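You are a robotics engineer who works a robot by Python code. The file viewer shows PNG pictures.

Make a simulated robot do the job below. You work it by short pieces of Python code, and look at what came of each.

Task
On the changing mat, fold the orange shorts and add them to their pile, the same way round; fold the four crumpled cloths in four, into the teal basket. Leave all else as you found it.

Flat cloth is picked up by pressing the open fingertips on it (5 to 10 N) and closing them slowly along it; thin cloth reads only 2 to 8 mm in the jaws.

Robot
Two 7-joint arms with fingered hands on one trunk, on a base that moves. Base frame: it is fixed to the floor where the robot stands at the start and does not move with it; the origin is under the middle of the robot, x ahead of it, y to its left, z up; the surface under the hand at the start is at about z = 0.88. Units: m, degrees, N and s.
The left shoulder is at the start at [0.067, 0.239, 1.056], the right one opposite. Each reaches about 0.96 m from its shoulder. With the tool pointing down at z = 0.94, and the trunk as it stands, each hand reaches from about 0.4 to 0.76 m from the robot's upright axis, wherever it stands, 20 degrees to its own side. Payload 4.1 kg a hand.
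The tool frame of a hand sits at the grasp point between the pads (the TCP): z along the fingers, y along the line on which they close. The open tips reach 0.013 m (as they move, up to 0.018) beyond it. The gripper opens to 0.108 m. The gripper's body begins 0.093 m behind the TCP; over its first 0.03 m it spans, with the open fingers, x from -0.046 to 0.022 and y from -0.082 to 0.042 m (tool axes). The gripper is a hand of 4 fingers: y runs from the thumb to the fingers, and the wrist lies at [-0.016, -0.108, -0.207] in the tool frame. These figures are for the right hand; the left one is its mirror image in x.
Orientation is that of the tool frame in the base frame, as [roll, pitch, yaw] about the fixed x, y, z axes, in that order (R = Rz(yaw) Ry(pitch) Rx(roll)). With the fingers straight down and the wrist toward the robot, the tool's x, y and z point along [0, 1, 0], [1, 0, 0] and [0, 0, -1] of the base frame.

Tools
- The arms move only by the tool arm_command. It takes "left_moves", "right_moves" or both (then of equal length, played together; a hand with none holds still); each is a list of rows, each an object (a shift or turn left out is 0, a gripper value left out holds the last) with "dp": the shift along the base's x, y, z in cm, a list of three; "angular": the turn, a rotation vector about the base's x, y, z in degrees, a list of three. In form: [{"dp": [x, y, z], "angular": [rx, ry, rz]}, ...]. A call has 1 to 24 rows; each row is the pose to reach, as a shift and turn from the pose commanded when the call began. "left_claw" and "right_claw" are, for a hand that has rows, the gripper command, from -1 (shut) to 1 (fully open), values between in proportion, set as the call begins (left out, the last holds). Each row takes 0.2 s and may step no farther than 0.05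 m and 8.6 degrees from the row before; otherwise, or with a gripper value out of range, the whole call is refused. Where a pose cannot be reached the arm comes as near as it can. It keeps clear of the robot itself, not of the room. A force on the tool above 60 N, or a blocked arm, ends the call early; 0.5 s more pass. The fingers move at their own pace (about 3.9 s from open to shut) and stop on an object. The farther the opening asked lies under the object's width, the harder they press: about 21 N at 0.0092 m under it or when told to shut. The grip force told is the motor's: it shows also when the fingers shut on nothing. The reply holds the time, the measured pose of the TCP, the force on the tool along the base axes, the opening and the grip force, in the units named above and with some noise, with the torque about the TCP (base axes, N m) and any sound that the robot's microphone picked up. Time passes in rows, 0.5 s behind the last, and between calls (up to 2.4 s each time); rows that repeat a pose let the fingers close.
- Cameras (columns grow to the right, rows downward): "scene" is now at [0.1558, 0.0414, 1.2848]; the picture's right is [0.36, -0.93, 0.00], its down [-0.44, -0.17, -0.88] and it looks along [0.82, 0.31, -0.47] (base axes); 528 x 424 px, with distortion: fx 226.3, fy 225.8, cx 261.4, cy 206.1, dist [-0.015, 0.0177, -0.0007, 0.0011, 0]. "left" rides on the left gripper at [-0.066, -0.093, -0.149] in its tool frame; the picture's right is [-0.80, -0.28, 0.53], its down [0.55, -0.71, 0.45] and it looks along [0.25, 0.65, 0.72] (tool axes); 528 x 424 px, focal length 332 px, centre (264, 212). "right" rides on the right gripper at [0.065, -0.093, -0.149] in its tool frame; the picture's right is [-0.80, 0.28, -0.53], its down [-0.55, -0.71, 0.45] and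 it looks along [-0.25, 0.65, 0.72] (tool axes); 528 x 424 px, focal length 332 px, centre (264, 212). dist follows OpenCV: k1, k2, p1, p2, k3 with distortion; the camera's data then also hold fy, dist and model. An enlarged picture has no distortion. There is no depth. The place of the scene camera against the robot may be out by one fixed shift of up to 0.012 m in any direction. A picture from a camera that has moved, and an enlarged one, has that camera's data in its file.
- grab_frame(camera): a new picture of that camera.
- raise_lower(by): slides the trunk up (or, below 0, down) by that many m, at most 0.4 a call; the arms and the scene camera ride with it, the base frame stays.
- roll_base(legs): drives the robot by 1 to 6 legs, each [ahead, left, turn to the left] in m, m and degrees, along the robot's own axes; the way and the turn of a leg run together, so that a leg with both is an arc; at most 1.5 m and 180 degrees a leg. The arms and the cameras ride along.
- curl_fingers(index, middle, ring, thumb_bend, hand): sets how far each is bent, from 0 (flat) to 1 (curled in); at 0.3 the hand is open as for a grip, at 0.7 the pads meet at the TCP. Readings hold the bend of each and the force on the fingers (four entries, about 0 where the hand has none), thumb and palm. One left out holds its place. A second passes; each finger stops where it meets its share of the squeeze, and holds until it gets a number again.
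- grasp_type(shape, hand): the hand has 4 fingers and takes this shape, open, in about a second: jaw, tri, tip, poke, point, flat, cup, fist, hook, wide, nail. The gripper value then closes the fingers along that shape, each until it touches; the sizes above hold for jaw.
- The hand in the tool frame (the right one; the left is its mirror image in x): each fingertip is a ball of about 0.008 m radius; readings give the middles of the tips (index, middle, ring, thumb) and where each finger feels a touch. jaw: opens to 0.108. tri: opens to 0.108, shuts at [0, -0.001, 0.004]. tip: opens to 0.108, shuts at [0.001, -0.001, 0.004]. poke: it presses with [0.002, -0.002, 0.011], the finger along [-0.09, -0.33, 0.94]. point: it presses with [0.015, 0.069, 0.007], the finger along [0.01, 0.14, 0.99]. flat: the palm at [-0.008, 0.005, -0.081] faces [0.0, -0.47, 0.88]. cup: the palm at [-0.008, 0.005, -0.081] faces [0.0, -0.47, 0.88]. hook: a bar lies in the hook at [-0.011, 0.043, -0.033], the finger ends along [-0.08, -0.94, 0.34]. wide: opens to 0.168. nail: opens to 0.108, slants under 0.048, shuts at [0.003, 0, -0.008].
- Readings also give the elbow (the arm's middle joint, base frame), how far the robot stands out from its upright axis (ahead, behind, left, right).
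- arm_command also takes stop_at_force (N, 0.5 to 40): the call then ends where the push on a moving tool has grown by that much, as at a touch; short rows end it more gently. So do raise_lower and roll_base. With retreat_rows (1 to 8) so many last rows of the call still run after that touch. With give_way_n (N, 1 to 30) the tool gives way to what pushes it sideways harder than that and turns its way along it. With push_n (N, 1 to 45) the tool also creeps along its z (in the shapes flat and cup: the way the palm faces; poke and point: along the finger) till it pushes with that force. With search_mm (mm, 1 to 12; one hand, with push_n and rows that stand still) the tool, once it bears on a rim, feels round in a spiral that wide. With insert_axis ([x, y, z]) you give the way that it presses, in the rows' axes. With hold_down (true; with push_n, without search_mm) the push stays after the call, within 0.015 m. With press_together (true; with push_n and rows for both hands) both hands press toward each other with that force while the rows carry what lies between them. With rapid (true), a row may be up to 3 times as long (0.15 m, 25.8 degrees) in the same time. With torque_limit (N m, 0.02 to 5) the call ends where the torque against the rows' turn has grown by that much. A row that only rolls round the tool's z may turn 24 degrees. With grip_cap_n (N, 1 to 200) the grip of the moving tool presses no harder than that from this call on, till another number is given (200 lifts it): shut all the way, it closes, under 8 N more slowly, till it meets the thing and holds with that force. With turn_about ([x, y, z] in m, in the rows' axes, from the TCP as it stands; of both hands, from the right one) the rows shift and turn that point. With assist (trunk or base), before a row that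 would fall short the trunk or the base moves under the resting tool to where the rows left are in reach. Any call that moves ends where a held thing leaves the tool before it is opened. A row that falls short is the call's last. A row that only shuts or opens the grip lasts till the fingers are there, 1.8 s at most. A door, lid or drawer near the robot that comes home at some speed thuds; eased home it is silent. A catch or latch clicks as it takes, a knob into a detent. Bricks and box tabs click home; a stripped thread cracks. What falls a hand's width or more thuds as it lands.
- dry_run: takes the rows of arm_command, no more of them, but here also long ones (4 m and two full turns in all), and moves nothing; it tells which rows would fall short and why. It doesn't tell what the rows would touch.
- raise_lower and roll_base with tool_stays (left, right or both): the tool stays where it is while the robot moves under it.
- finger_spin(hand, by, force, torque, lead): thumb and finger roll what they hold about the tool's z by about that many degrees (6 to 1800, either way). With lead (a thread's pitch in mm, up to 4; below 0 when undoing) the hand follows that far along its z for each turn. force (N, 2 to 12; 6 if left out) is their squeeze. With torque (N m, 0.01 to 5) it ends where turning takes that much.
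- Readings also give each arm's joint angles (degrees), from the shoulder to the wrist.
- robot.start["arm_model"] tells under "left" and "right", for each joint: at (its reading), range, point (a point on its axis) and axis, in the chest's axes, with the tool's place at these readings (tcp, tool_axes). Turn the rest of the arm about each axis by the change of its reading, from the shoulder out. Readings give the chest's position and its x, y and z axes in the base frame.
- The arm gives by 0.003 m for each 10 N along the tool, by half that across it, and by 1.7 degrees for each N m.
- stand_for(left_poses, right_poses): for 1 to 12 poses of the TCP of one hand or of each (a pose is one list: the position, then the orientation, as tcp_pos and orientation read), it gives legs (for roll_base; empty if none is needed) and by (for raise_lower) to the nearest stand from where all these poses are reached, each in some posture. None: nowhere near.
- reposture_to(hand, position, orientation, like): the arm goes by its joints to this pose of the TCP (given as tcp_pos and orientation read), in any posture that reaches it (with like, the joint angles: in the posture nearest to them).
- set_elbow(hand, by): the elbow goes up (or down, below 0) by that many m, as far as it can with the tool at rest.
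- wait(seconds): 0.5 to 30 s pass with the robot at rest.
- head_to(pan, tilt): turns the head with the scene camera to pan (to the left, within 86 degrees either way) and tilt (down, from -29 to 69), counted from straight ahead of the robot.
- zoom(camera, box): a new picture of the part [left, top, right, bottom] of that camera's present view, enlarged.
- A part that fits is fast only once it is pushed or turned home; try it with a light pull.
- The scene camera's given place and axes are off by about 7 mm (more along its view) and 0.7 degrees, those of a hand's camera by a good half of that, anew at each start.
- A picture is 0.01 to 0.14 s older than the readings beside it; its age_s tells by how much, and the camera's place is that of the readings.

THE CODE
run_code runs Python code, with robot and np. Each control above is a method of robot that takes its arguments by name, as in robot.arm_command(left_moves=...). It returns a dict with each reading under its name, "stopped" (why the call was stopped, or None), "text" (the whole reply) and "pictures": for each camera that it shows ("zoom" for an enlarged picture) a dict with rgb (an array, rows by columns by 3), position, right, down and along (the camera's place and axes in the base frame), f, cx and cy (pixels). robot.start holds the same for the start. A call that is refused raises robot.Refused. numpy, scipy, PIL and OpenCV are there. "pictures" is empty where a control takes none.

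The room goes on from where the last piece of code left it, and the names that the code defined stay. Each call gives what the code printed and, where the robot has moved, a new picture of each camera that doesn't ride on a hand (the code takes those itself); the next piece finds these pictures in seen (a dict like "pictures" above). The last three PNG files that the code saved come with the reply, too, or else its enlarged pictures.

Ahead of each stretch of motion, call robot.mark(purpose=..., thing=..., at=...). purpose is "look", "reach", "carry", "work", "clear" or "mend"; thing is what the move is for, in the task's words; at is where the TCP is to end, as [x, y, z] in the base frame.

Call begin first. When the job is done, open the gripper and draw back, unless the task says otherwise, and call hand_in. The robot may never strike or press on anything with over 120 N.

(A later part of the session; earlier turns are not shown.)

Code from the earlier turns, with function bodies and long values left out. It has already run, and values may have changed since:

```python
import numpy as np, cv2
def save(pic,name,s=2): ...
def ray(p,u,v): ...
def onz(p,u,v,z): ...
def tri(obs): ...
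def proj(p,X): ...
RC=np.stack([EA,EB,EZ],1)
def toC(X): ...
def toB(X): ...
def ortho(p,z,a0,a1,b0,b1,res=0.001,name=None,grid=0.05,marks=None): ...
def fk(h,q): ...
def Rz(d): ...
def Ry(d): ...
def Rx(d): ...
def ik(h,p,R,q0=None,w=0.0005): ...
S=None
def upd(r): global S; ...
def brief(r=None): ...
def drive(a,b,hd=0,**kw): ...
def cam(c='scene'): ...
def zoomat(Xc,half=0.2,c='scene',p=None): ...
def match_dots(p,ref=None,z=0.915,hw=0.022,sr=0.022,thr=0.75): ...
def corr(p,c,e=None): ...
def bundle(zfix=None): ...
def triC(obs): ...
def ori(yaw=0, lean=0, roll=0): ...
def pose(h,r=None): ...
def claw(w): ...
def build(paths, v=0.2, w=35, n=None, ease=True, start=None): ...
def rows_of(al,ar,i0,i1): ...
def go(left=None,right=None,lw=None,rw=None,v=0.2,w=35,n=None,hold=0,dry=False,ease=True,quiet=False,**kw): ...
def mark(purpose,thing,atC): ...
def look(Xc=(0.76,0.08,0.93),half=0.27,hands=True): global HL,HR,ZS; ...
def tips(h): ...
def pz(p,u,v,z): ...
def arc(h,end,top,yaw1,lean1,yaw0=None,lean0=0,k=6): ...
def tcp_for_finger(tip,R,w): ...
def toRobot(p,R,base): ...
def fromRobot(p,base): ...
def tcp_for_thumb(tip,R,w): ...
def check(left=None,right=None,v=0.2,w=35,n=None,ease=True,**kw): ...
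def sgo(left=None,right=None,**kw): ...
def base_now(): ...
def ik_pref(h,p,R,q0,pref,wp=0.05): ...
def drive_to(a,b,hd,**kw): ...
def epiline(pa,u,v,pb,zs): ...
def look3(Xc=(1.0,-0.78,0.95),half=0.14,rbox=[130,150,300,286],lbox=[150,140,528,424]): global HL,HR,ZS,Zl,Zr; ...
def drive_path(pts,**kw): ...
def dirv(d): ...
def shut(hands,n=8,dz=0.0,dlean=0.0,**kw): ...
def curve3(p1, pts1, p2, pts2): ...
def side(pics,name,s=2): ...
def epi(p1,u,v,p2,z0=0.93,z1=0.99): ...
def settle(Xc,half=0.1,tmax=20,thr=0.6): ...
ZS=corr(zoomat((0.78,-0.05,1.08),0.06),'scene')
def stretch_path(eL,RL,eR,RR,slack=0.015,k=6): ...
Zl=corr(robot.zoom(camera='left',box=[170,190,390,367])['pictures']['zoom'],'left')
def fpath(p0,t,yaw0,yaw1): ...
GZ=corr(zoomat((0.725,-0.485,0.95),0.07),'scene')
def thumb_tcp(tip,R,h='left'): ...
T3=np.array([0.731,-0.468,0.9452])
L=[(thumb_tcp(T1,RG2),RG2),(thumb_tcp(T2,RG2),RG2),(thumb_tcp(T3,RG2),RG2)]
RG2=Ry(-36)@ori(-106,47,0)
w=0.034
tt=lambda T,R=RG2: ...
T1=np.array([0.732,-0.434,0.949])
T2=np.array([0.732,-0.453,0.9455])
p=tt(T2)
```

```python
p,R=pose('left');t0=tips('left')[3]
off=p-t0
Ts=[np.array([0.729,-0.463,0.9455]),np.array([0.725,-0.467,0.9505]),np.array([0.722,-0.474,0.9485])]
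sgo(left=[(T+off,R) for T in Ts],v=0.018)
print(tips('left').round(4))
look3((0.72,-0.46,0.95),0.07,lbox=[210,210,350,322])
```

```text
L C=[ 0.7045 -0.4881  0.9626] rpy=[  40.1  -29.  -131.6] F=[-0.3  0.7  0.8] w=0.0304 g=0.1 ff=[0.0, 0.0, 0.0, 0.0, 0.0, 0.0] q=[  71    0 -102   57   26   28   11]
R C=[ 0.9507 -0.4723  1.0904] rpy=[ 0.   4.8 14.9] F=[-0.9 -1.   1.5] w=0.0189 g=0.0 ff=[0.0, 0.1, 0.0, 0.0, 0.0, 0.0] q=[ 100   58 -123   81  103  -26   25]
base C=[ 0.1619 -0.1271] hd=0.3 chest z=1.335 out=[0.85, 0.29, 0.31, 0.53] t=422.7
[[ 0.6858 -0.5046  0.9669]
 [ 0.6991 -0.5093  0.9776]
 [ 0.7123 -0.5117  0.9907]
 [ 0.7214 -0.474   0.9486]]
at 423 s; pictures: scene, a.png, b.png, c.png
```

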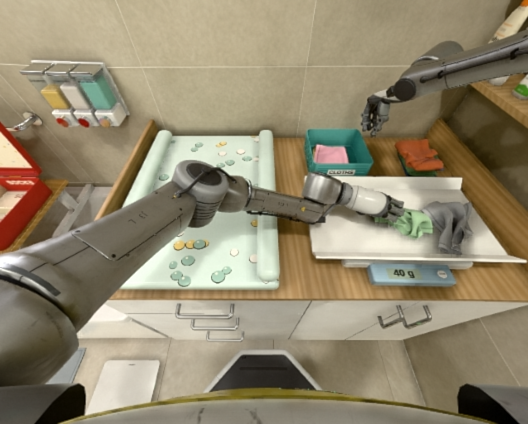

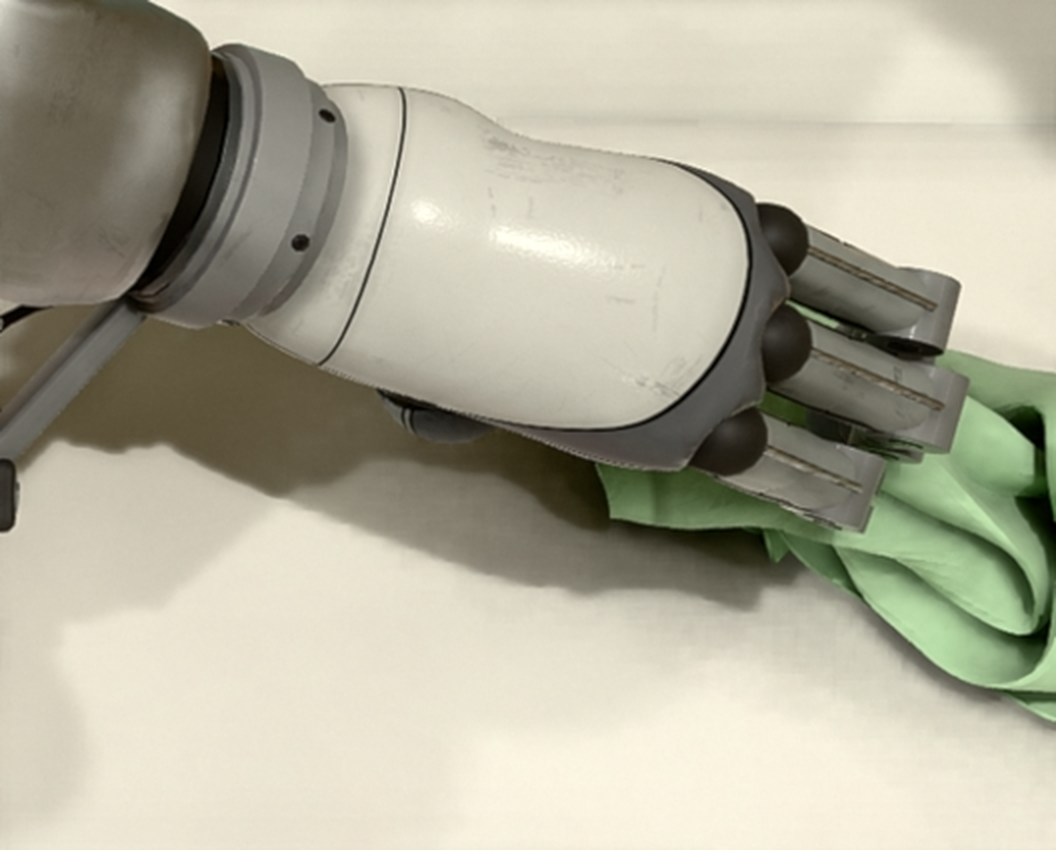

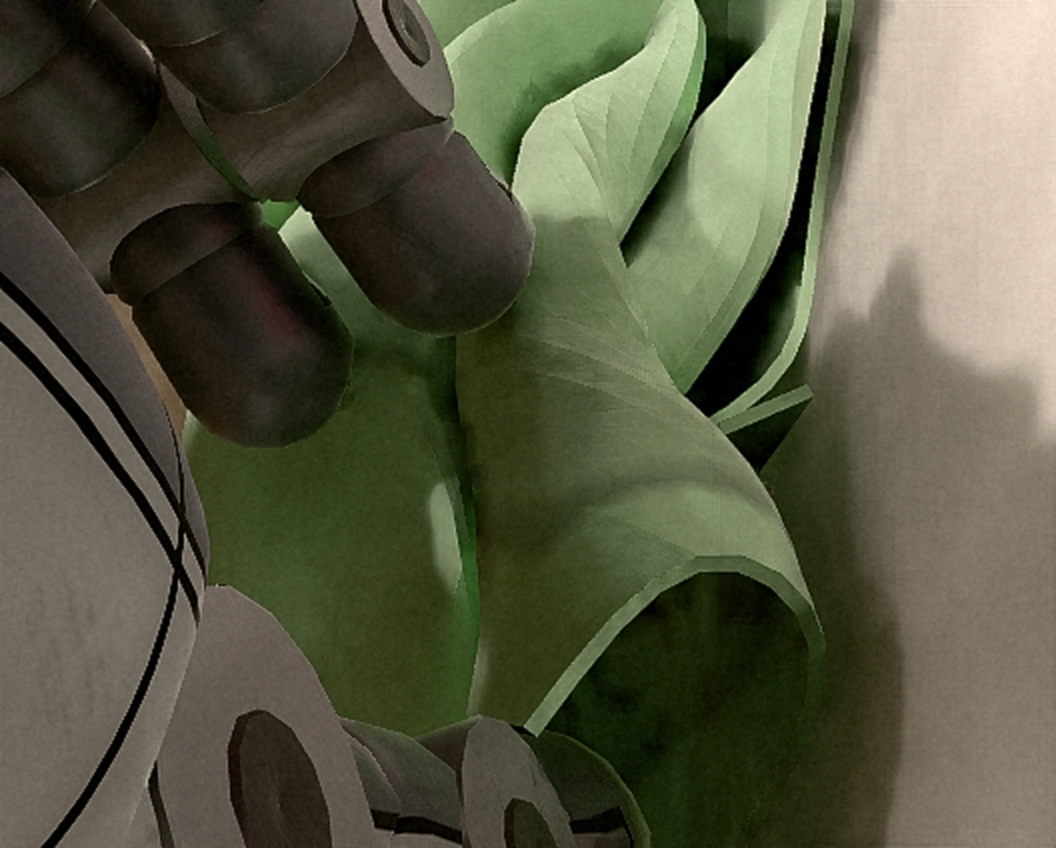

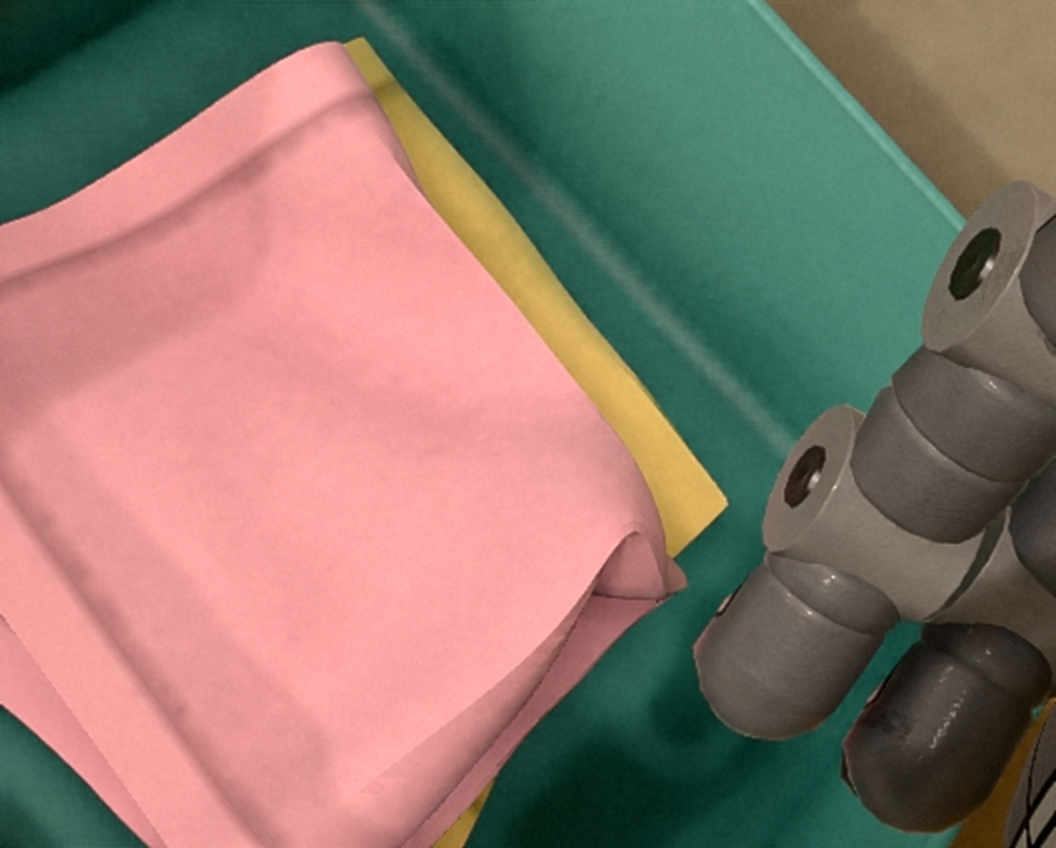

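```python
p,R=pose('left');t0=tips('left')[3]
off=p-t0
Ts=[np.array([0.718,-0.478,0.957]),np.array([0.711,-0.484,0.965])]
sgo(left=[(T+off,R) for T in Ts],v=0.02)
print(tips('left').round(4))
look3((0.71,-0.48,0.95),0.07,lbox=[210,210,350,322])
save(corr(cam('left'),'left'),'c.png')
```

```text
L C=[ 0.6945 -0.4977  0.9788] rpy=[  40.1  -29.  -131.6] F=[-0.7  1.1 -0.1] w=0.0305 g=0.0 ff=[0.0, 0.0, 0.0, 0.0, 0.1, 0.1] q=[  72    0 -100   60   25   25   12]
R C=[ 0.9507 -0.4724  1.0904] rpy=[ 0.   4.8 14.9] F=[-1.  -1.1  1.5] w=0.0189 g=0.1 ff=[0.0, 0.0, 0.0, 0.0, 0.0, 0.0] q=[ 100   58 -123   81  103  -26   25]
base C=[ 0.1619 -0.1271] hd=0.3 chest z=1.335 out=[0.85, 0.29, 0.31, 0.53] t=424.5
[[ 0.6758 -0.5141  0.9831]
 [ 0.689  -0.5189  0.9938]
 [ 0.7022 -0.5212  1.0069]
 [ 0.7114 -0.4836  0.9648]]
at 425 s; pictures: scene, a.png, b.png, c.png
```

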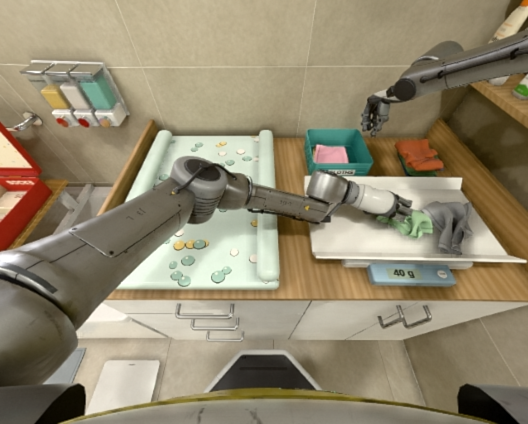

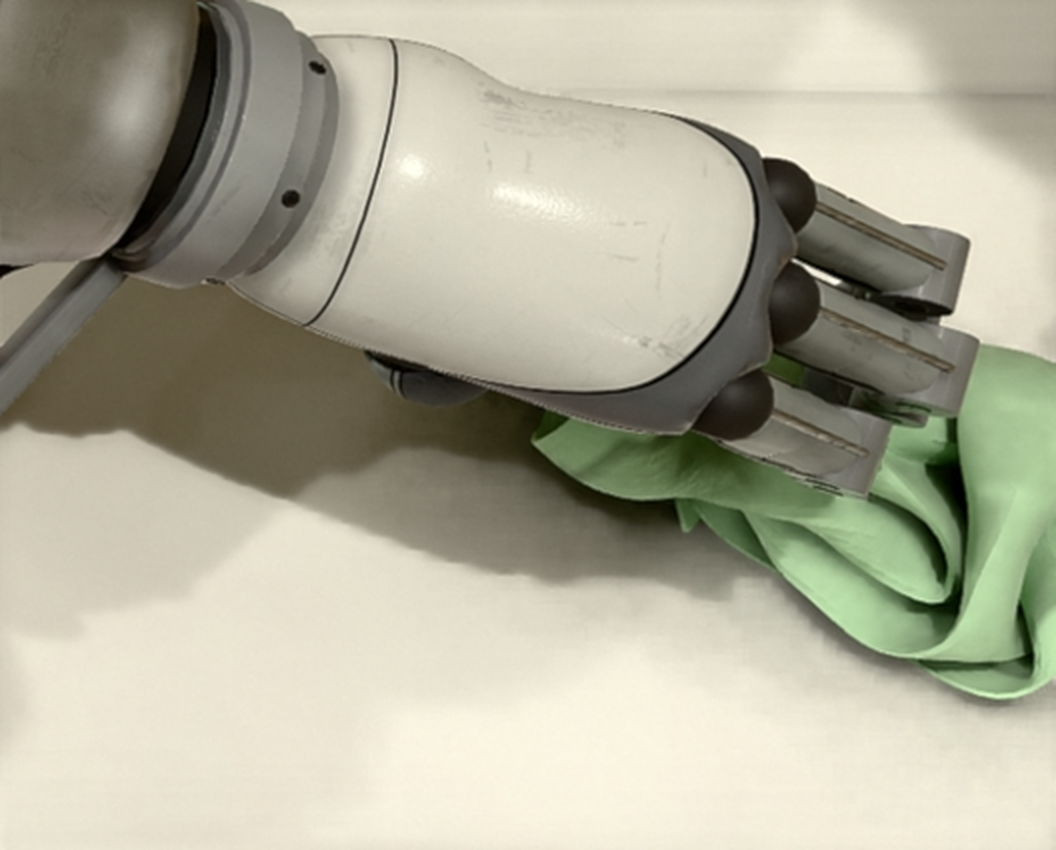

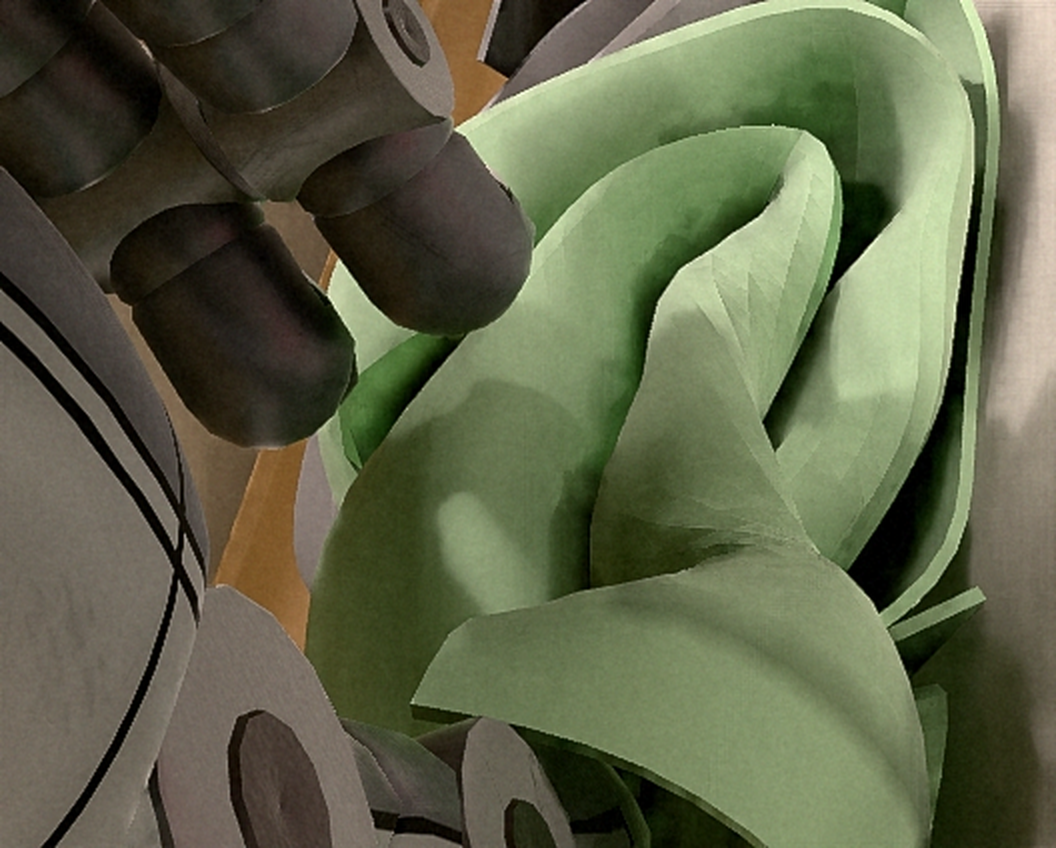

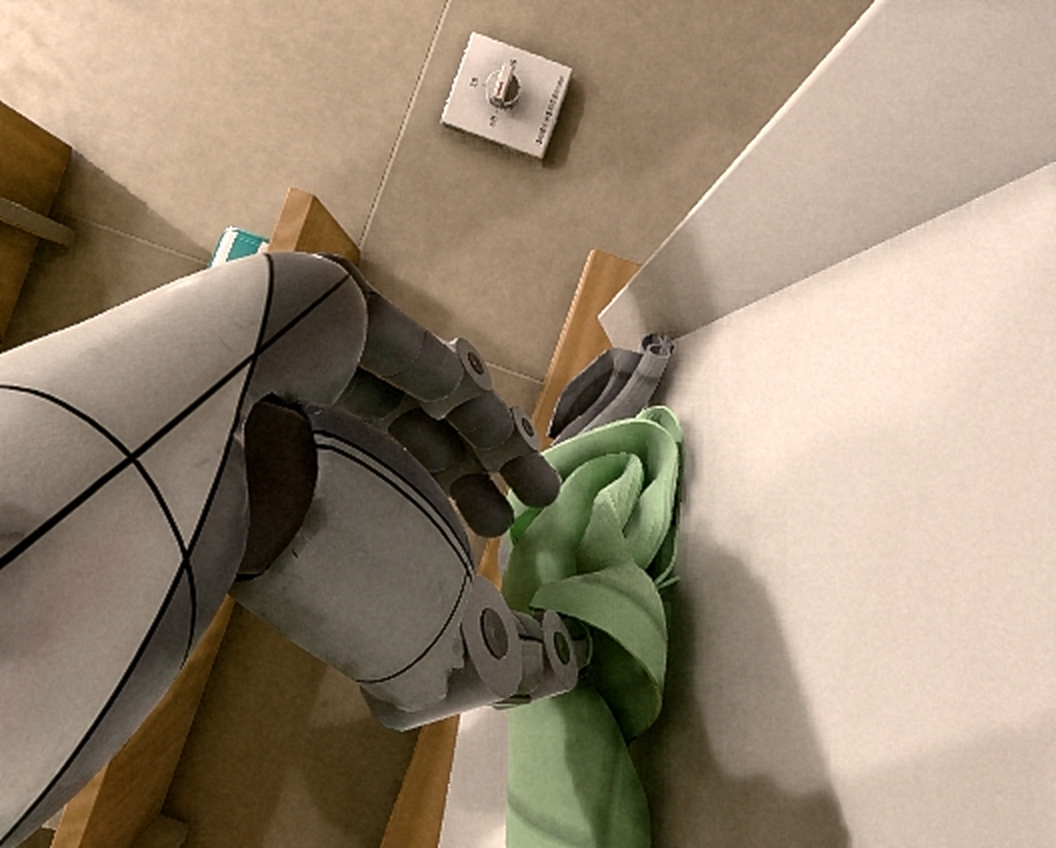

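```python
HL=corr(cam('left'),'left')
Z2=corr(robot.zoom(camera='left',box=[250,270,360,380-22])['pictures']['zoom'],'left');save(Z2,'b.png')
Z3=corr(robot.zoom(camera='left',box=[240,270,380,382])['pictures']['zoom'],'left');save(Z3,'a.png')
X=curve3(ZS,[(567,418),(550,430),(533,440)],HL,[(530,605),(590,622),(630,660),(655,700),(658,720),(635,738)])
p,R=pose('left')
print(((X-p)@R).round(4))
for uv in [(412,712),(620,765),(760,845),(450,632)]:
    o=toC(Zl['position']);d=pz(Zl,*uv,0.5)-o;d/=np.linalg.norm(d)
    if d[1]>0:d=-d
    for L_ in (0.165,0.175,0.185,0.195):
        X=o+d*L_;print(uv,L_,X.round(4),((X-p)@R).round(4))
print(S['left_fingertips'],np.linalg.norm(tips('left')[3]-o))
```

```text
(567, 418) [580. 619.] (array([ 0.7   , -0.472 ,  0.9647]), array([0., 0.]))
(550, 430) [612. 643.] (array([ 0.7032, -0.4725,  0.955 ]), array([0., 0.]))
(533, 440) [628. 658.] (array([ 0.7043, -0.4704,  0.9503]), array([0.0007, 0.0007]))
[[-0.0107 -0.0269 -0.0074]
 [-0.0135 -0.033   0.0002]
 [-0.0159 -0.0374  0.0021]]
(412, 712) 0.165 [ 0.7006 -0.4679  0.9779] [-0.0039 -0.0234 -0.019 ]
(412, 712) 0.175 [ 0.703  -0.4776  0.9768] [-0.0001 -0.0191 -0.0108]
(412, 712) 0.185 [ 0.7054 -0.4872  0.9756] [ 0.0038 -0.0148 -0.0027]
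(412, 712) 0.195 [ 0.7078 -0.4968  0.9744] [ 0.0077 -0.0105  0.0055]
(620, 765) 0.165 [ 0.6991 -0.4661  0.9647] [-0.0131 -0.0302 -0.0117]
(620, 765) 0.175 [ 0.7014 -0.4756  0.9627] [-0.0098 -0.0263 -0.0031]
(620, 765) 0.185 [ 0.7037 -0.4852  0.9607] [-0.0065 -0.0223  0.0054]
(620, 765) 0.195 [ 0.706  -0.4947  0.9587] [-0.0032 -0.0184  0.014 ]
(760, 845) 0.165 [ 0.7003 -0.4635  0.9553] [-0.0181 -0.0371 -0.007 ]
(760, 845) 0.175 [ 0.7027 -0.4729  0.9527] [-0.0151 -0.0336  0.0019]
(760, 845) 0.185 [ 0.7051 -0.4823  0.9502] [-0.0121 -0.0301  0.0108]
(760, 845) 0.195 [ 0.7075 -0.4916  0.9476] [-0.0091 -0.0266  0.0197]
(450, 632) 0.165 [ 0.6953 -0.4691  0.9772] [-0.0082 -0.02   -0.0189]
(450, 632) 0.175 [ 0.6974 -0.4788  0.976 ] [-0.0046 -0.0154 -0.0108]
(450, 632) 0.185 [ 0.6994 -0.4885  0.9747] [-0.001  -0.0109 -0.0026]
(450, 632) 0.195 [ 0.7015 -0.4982  0.9735] [ 0.0026 -0.0063  0.0055]
[[-0.0077, 0.0237, 0.0043], [0.01, 0.0243, 0.0036], [0.0283, 0.0245, -0.0004], [0.0014, -0.0258, 0.0034]] 0.18469696569382957
at 425 s; pictures: b.png, a.png
```

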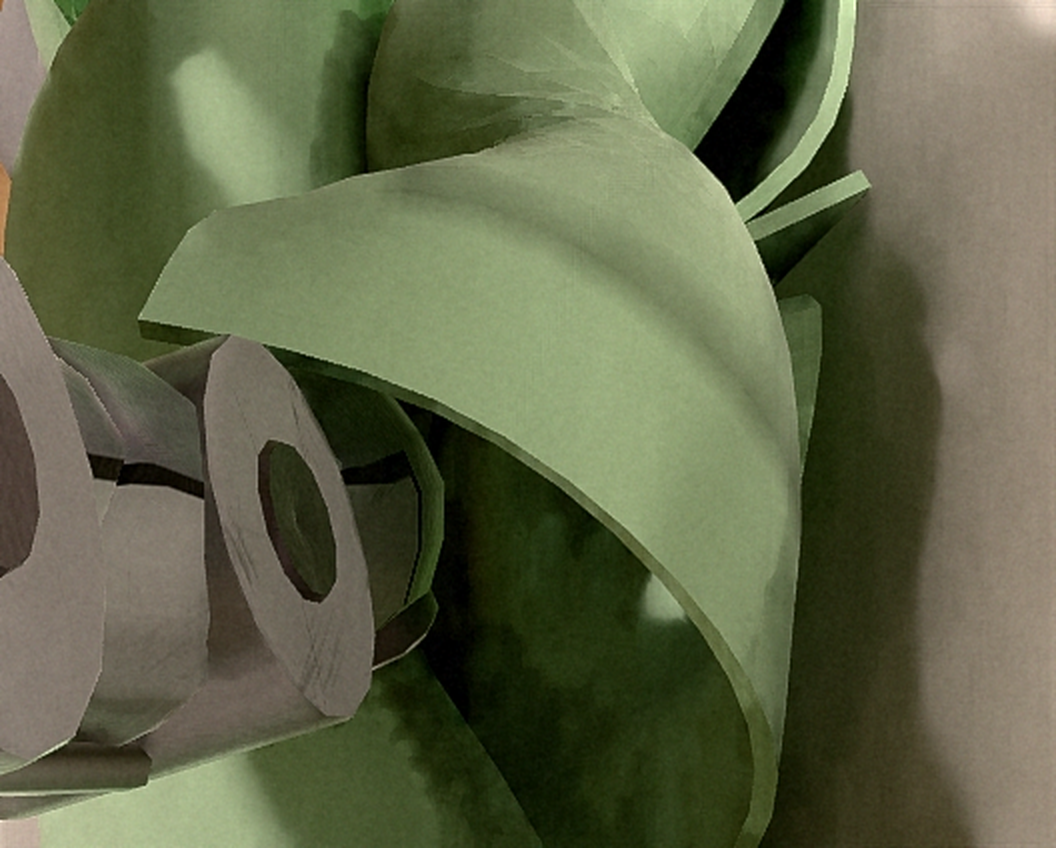

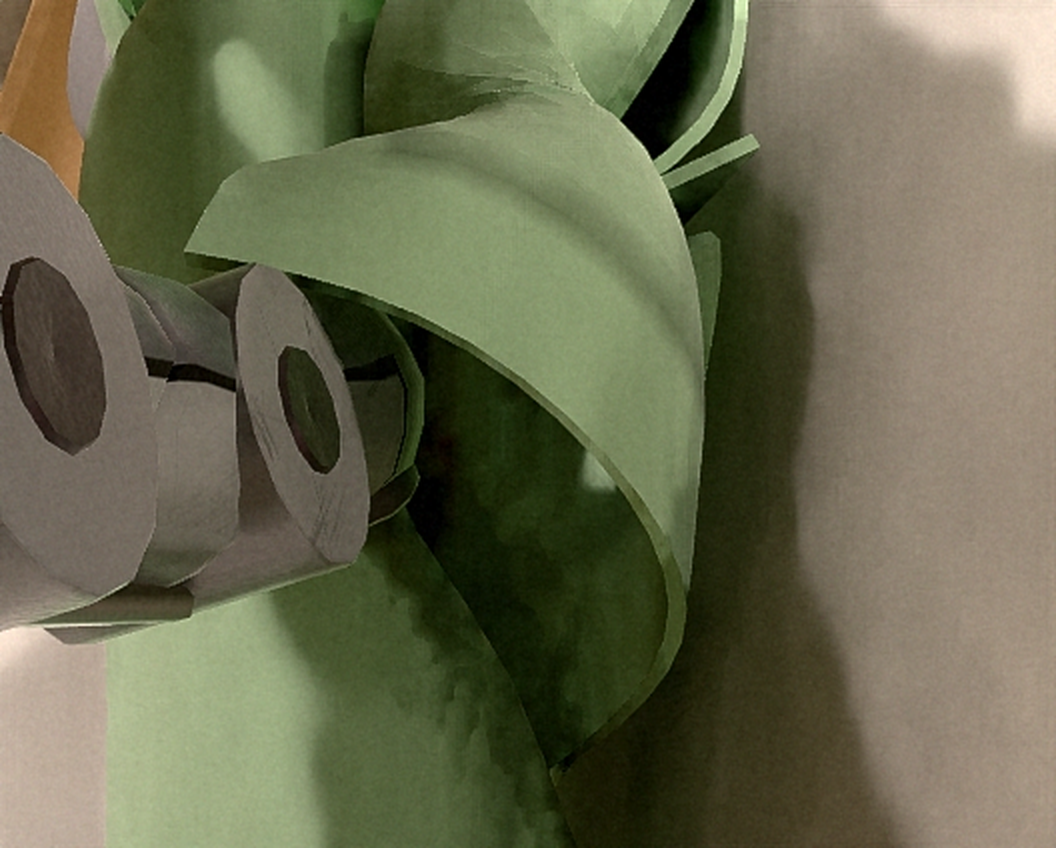

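```python
p,R=pose('left');t0=tips('left')[3]
off=p-t0
sgo(left=[(np.array([0.7125,-0.4865,0.9545])+off,R)],v=0.02)
print(tips('left').round(4))
look3((0.71,-0.48,0.95),0.07,lbox=[220,230,360,342])
```

```text
L C=[ 0.6958 -0.5006  0.9682] rpy=[  40.1  -29.  -131.6] F=[-0.2  1.4 -0.1] w=0.0305 g=0.1 ff=[0.1, 0.1, 0.1, 0.0, 0.0, 0.1] q=[  71   -1 -101   57   25   26   12]
R C=[ 0.9507 -0.4723  1.0904] rpy=[ 0.   4.8 14.9] F=[-1.  -1.1  1.6] w=0.0189 g=0.0 ff=[0.0, 0.1, 0.0, 0.0, 0.1, 0.0] q=[ 100   58 -123   81  103  -26   25]
base C=[ 0.1619 -0.1271] hd=0.3 chest z=1.335 out=[0.85, 0.29, 0.32, 0.53] t=425.7
[[ 0.677  -0.517   0.9725]
 [ 0.6903 -0.5217  0.9832]
 [ 0.7035 -0.5241  0.9963]
 [ 0.7127 -0.4865  0.9542]]
at 426 s; pictures: scene, a.png, b.png, c.png
```

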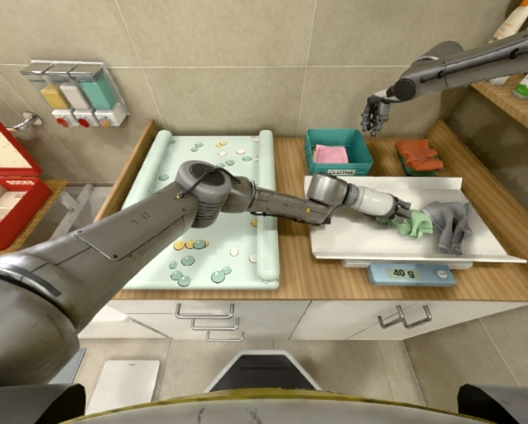

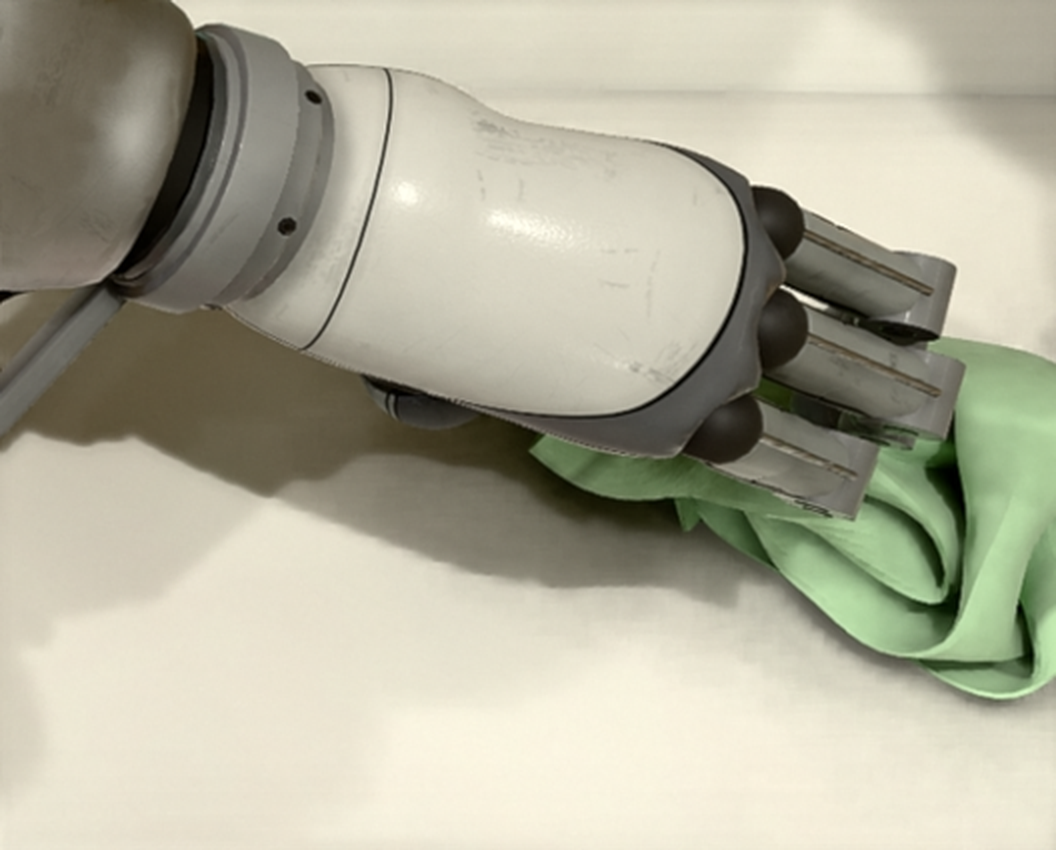

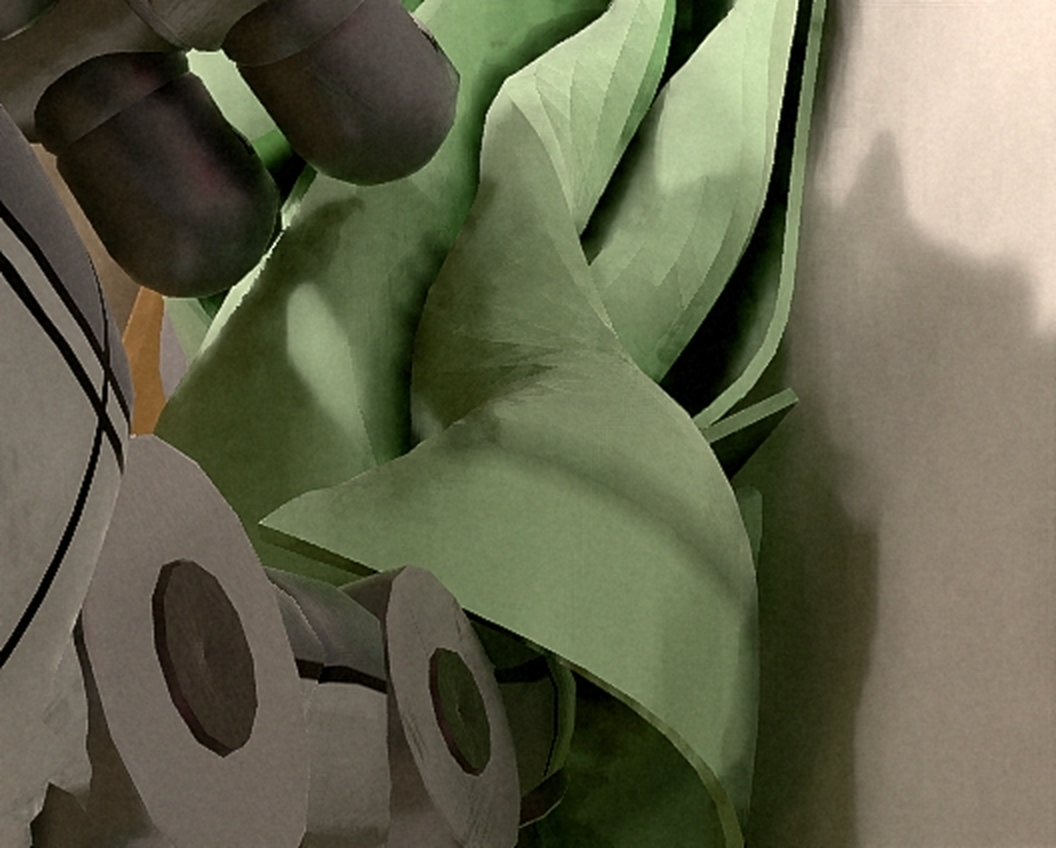

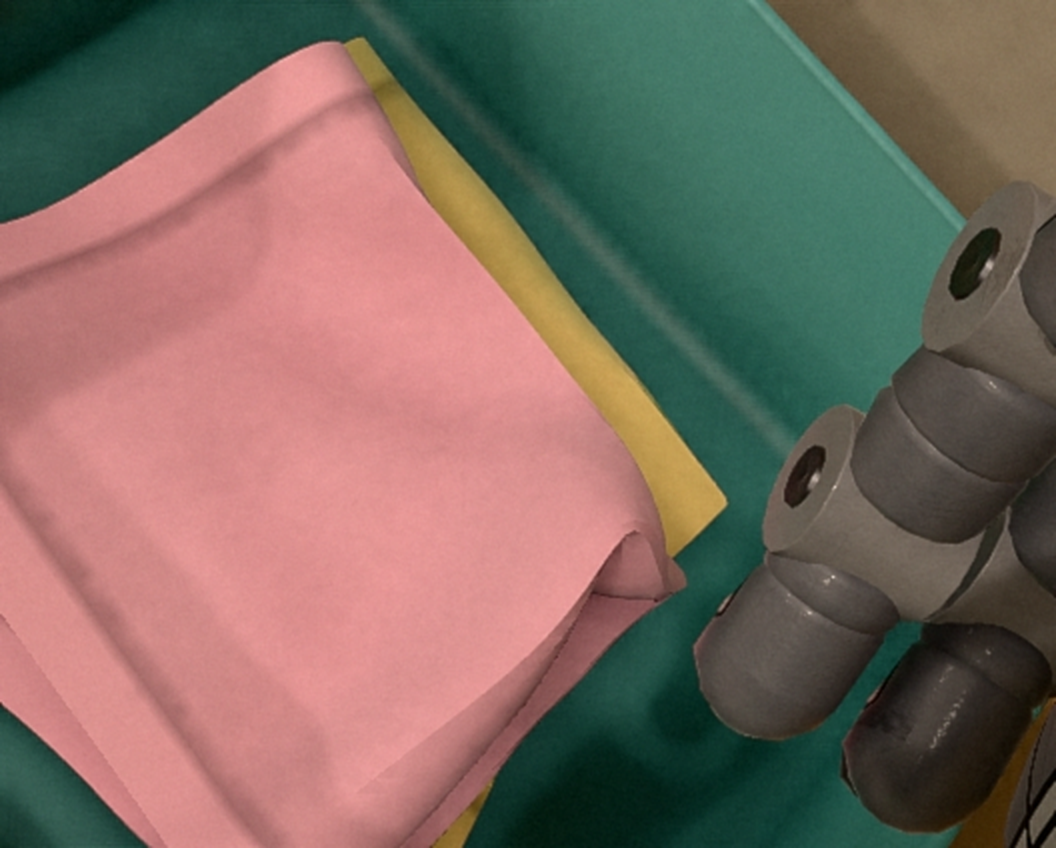

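```python
p,R=pose('left')
d=-R[:,1]*0.011+np.array([0,0,-0.002])
rows=[{'dp':[float(x) for x in RC@d*100*min(1,(i+1)/6)]} for i in range(9)]
mark('work','green cloth: take the corner',p+d)
upd(robot.arm_command(left_moves=rows,left_claw=-1));brief()
print(tips('left').round(4))
look3((0.71,-0.48,0.95),0.07,lbox=[220,230,360,342])
```

```text
L C=[ 0.702  -0.4937  0.9611] rpy=[  40.1  -29.  -131.6] F=[-1.9  2.   1.3] w=0.0000 g=20.6 ff=[0.0, 0.0, 0.1, 0.0, 0.0, 0.0] q=[  71   -1 -102   56   25   28   12]
R C=[ 0.9507 -0.4724  1.0904] rpy=[ 0.   4.8 14.9] F=[-1.  -1.1  1.6] w=0.0189 g=0.1 ff=[0.0, 0.1, 0.1, 0.1, 0.0, 0.0] q=[ 100   58 -123   81  103  -26   25]
base C=[ 0.1619 -0.1271] hd=0.3 chest z=1.335 out=[0.85, 0.29, 0.32, 0.53] t=428.1
[[ 0.6922 -0.4958  0.9521]
 [ 0.7129 -0.4954  0.9649]
 [ 0.7239 -0.5015  0.9766]
 [ 0.6979 -0.4967  0.9593]]
at 428 s; pictures: scene, a.png, b.png, c.png
```

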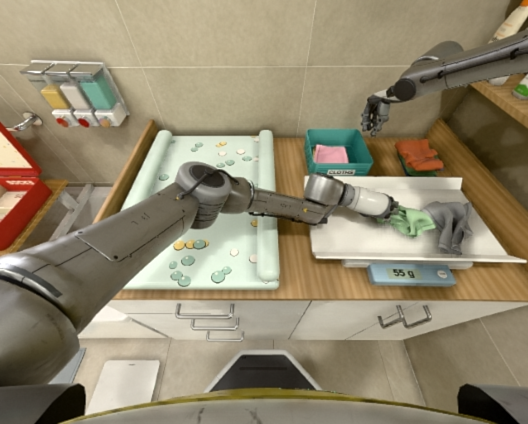

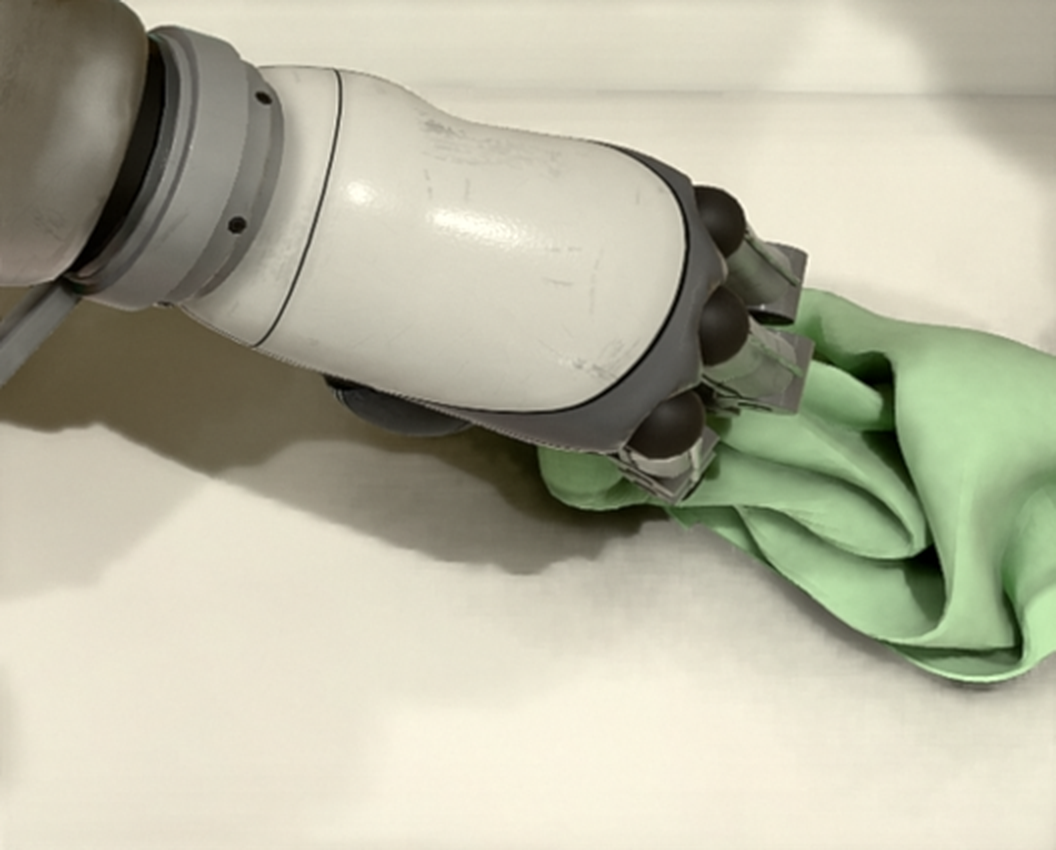

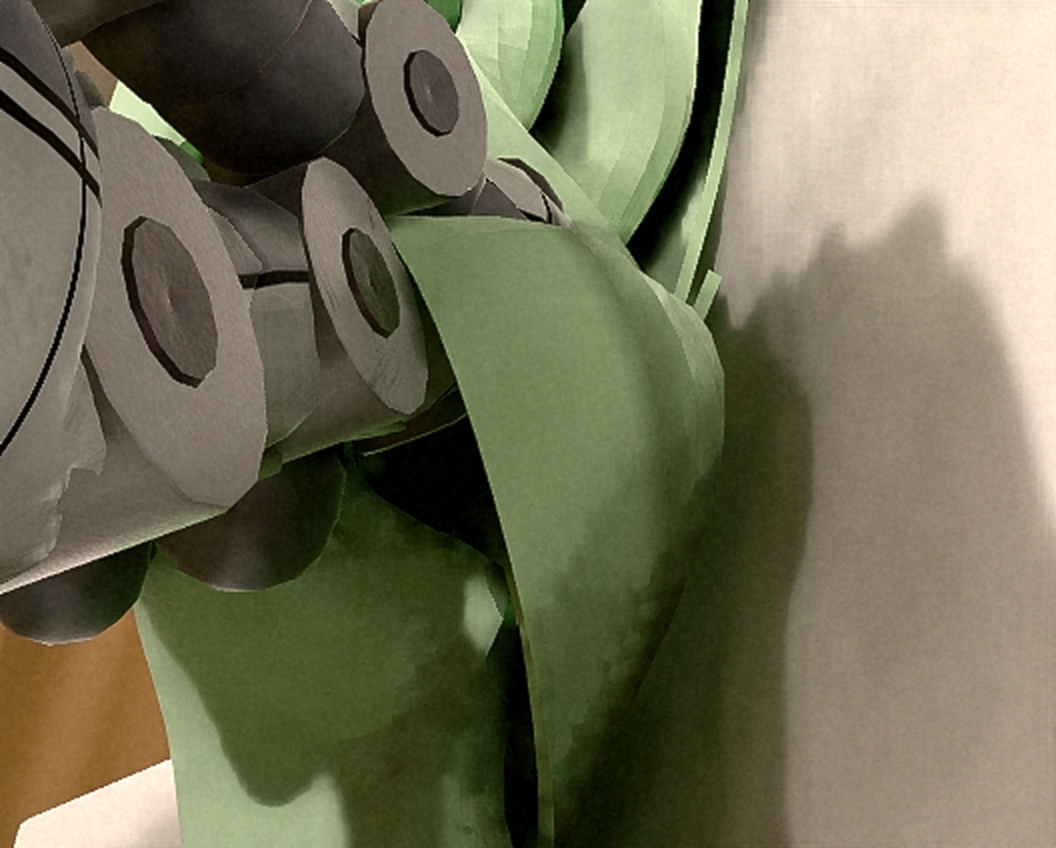

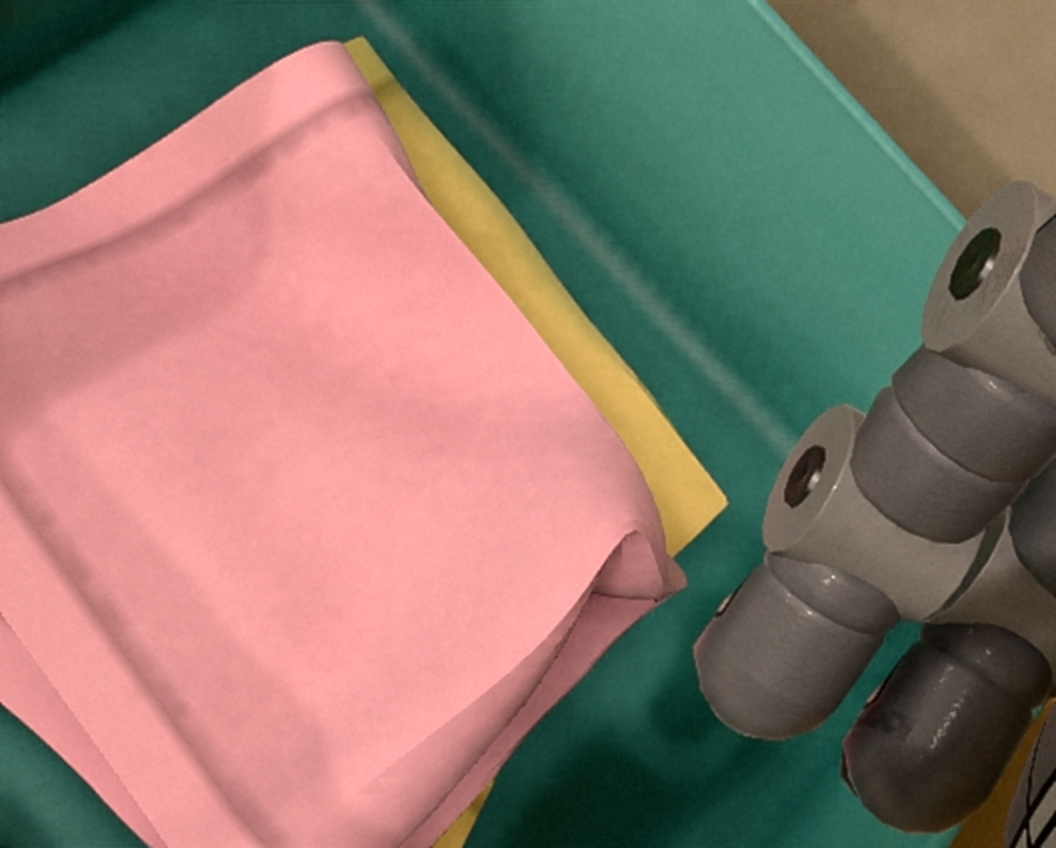

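```python
p,R=pose('left')
mark('carry','green cloth',(0.72,-0.44,1.13))
sgo(left=[(p+[0.003,0.003,0.04],R),(np.array([0.712,-0.47,1.07]),ori(-115,15,28)),(np.array([0.72,-0.43,1.14]),ori(-95,8,15))],v=0.1,w=30)
look((0.72,-0.47,1.05),0.17)
```

```text
L C=[ 0.7203 -0.4298  1.1405] rpy=[ 14.9  -7.7 -95.3] F=[ 0.3  0.7 -0.1] w=0.0000 g=21.0 ff=[0.1, 0.0, 0.1, 0.0, 0.0, 0.0] q=[ 117   12 -115   90   54   -2   50]
R C=[ 0.9509 -0.472   1.0901] rpy=[ 0.2  4.9 15. ] F=[-1.6 -1.1  1.8] w=0.0189 g=0.1 ff=[0.1, 0.0, 0.0, 0.0, 0.0, 0.0] q=[ 100   58 -122   81  104  -26   25]
base C=[ 0.1619 -0.1271] hd=0.3 chest z=1.334 out=[0.85, 0.29, 0.31, 0.53] t=431.4
at 432 s; pictures: scene, a.png, b.png, c.png
```

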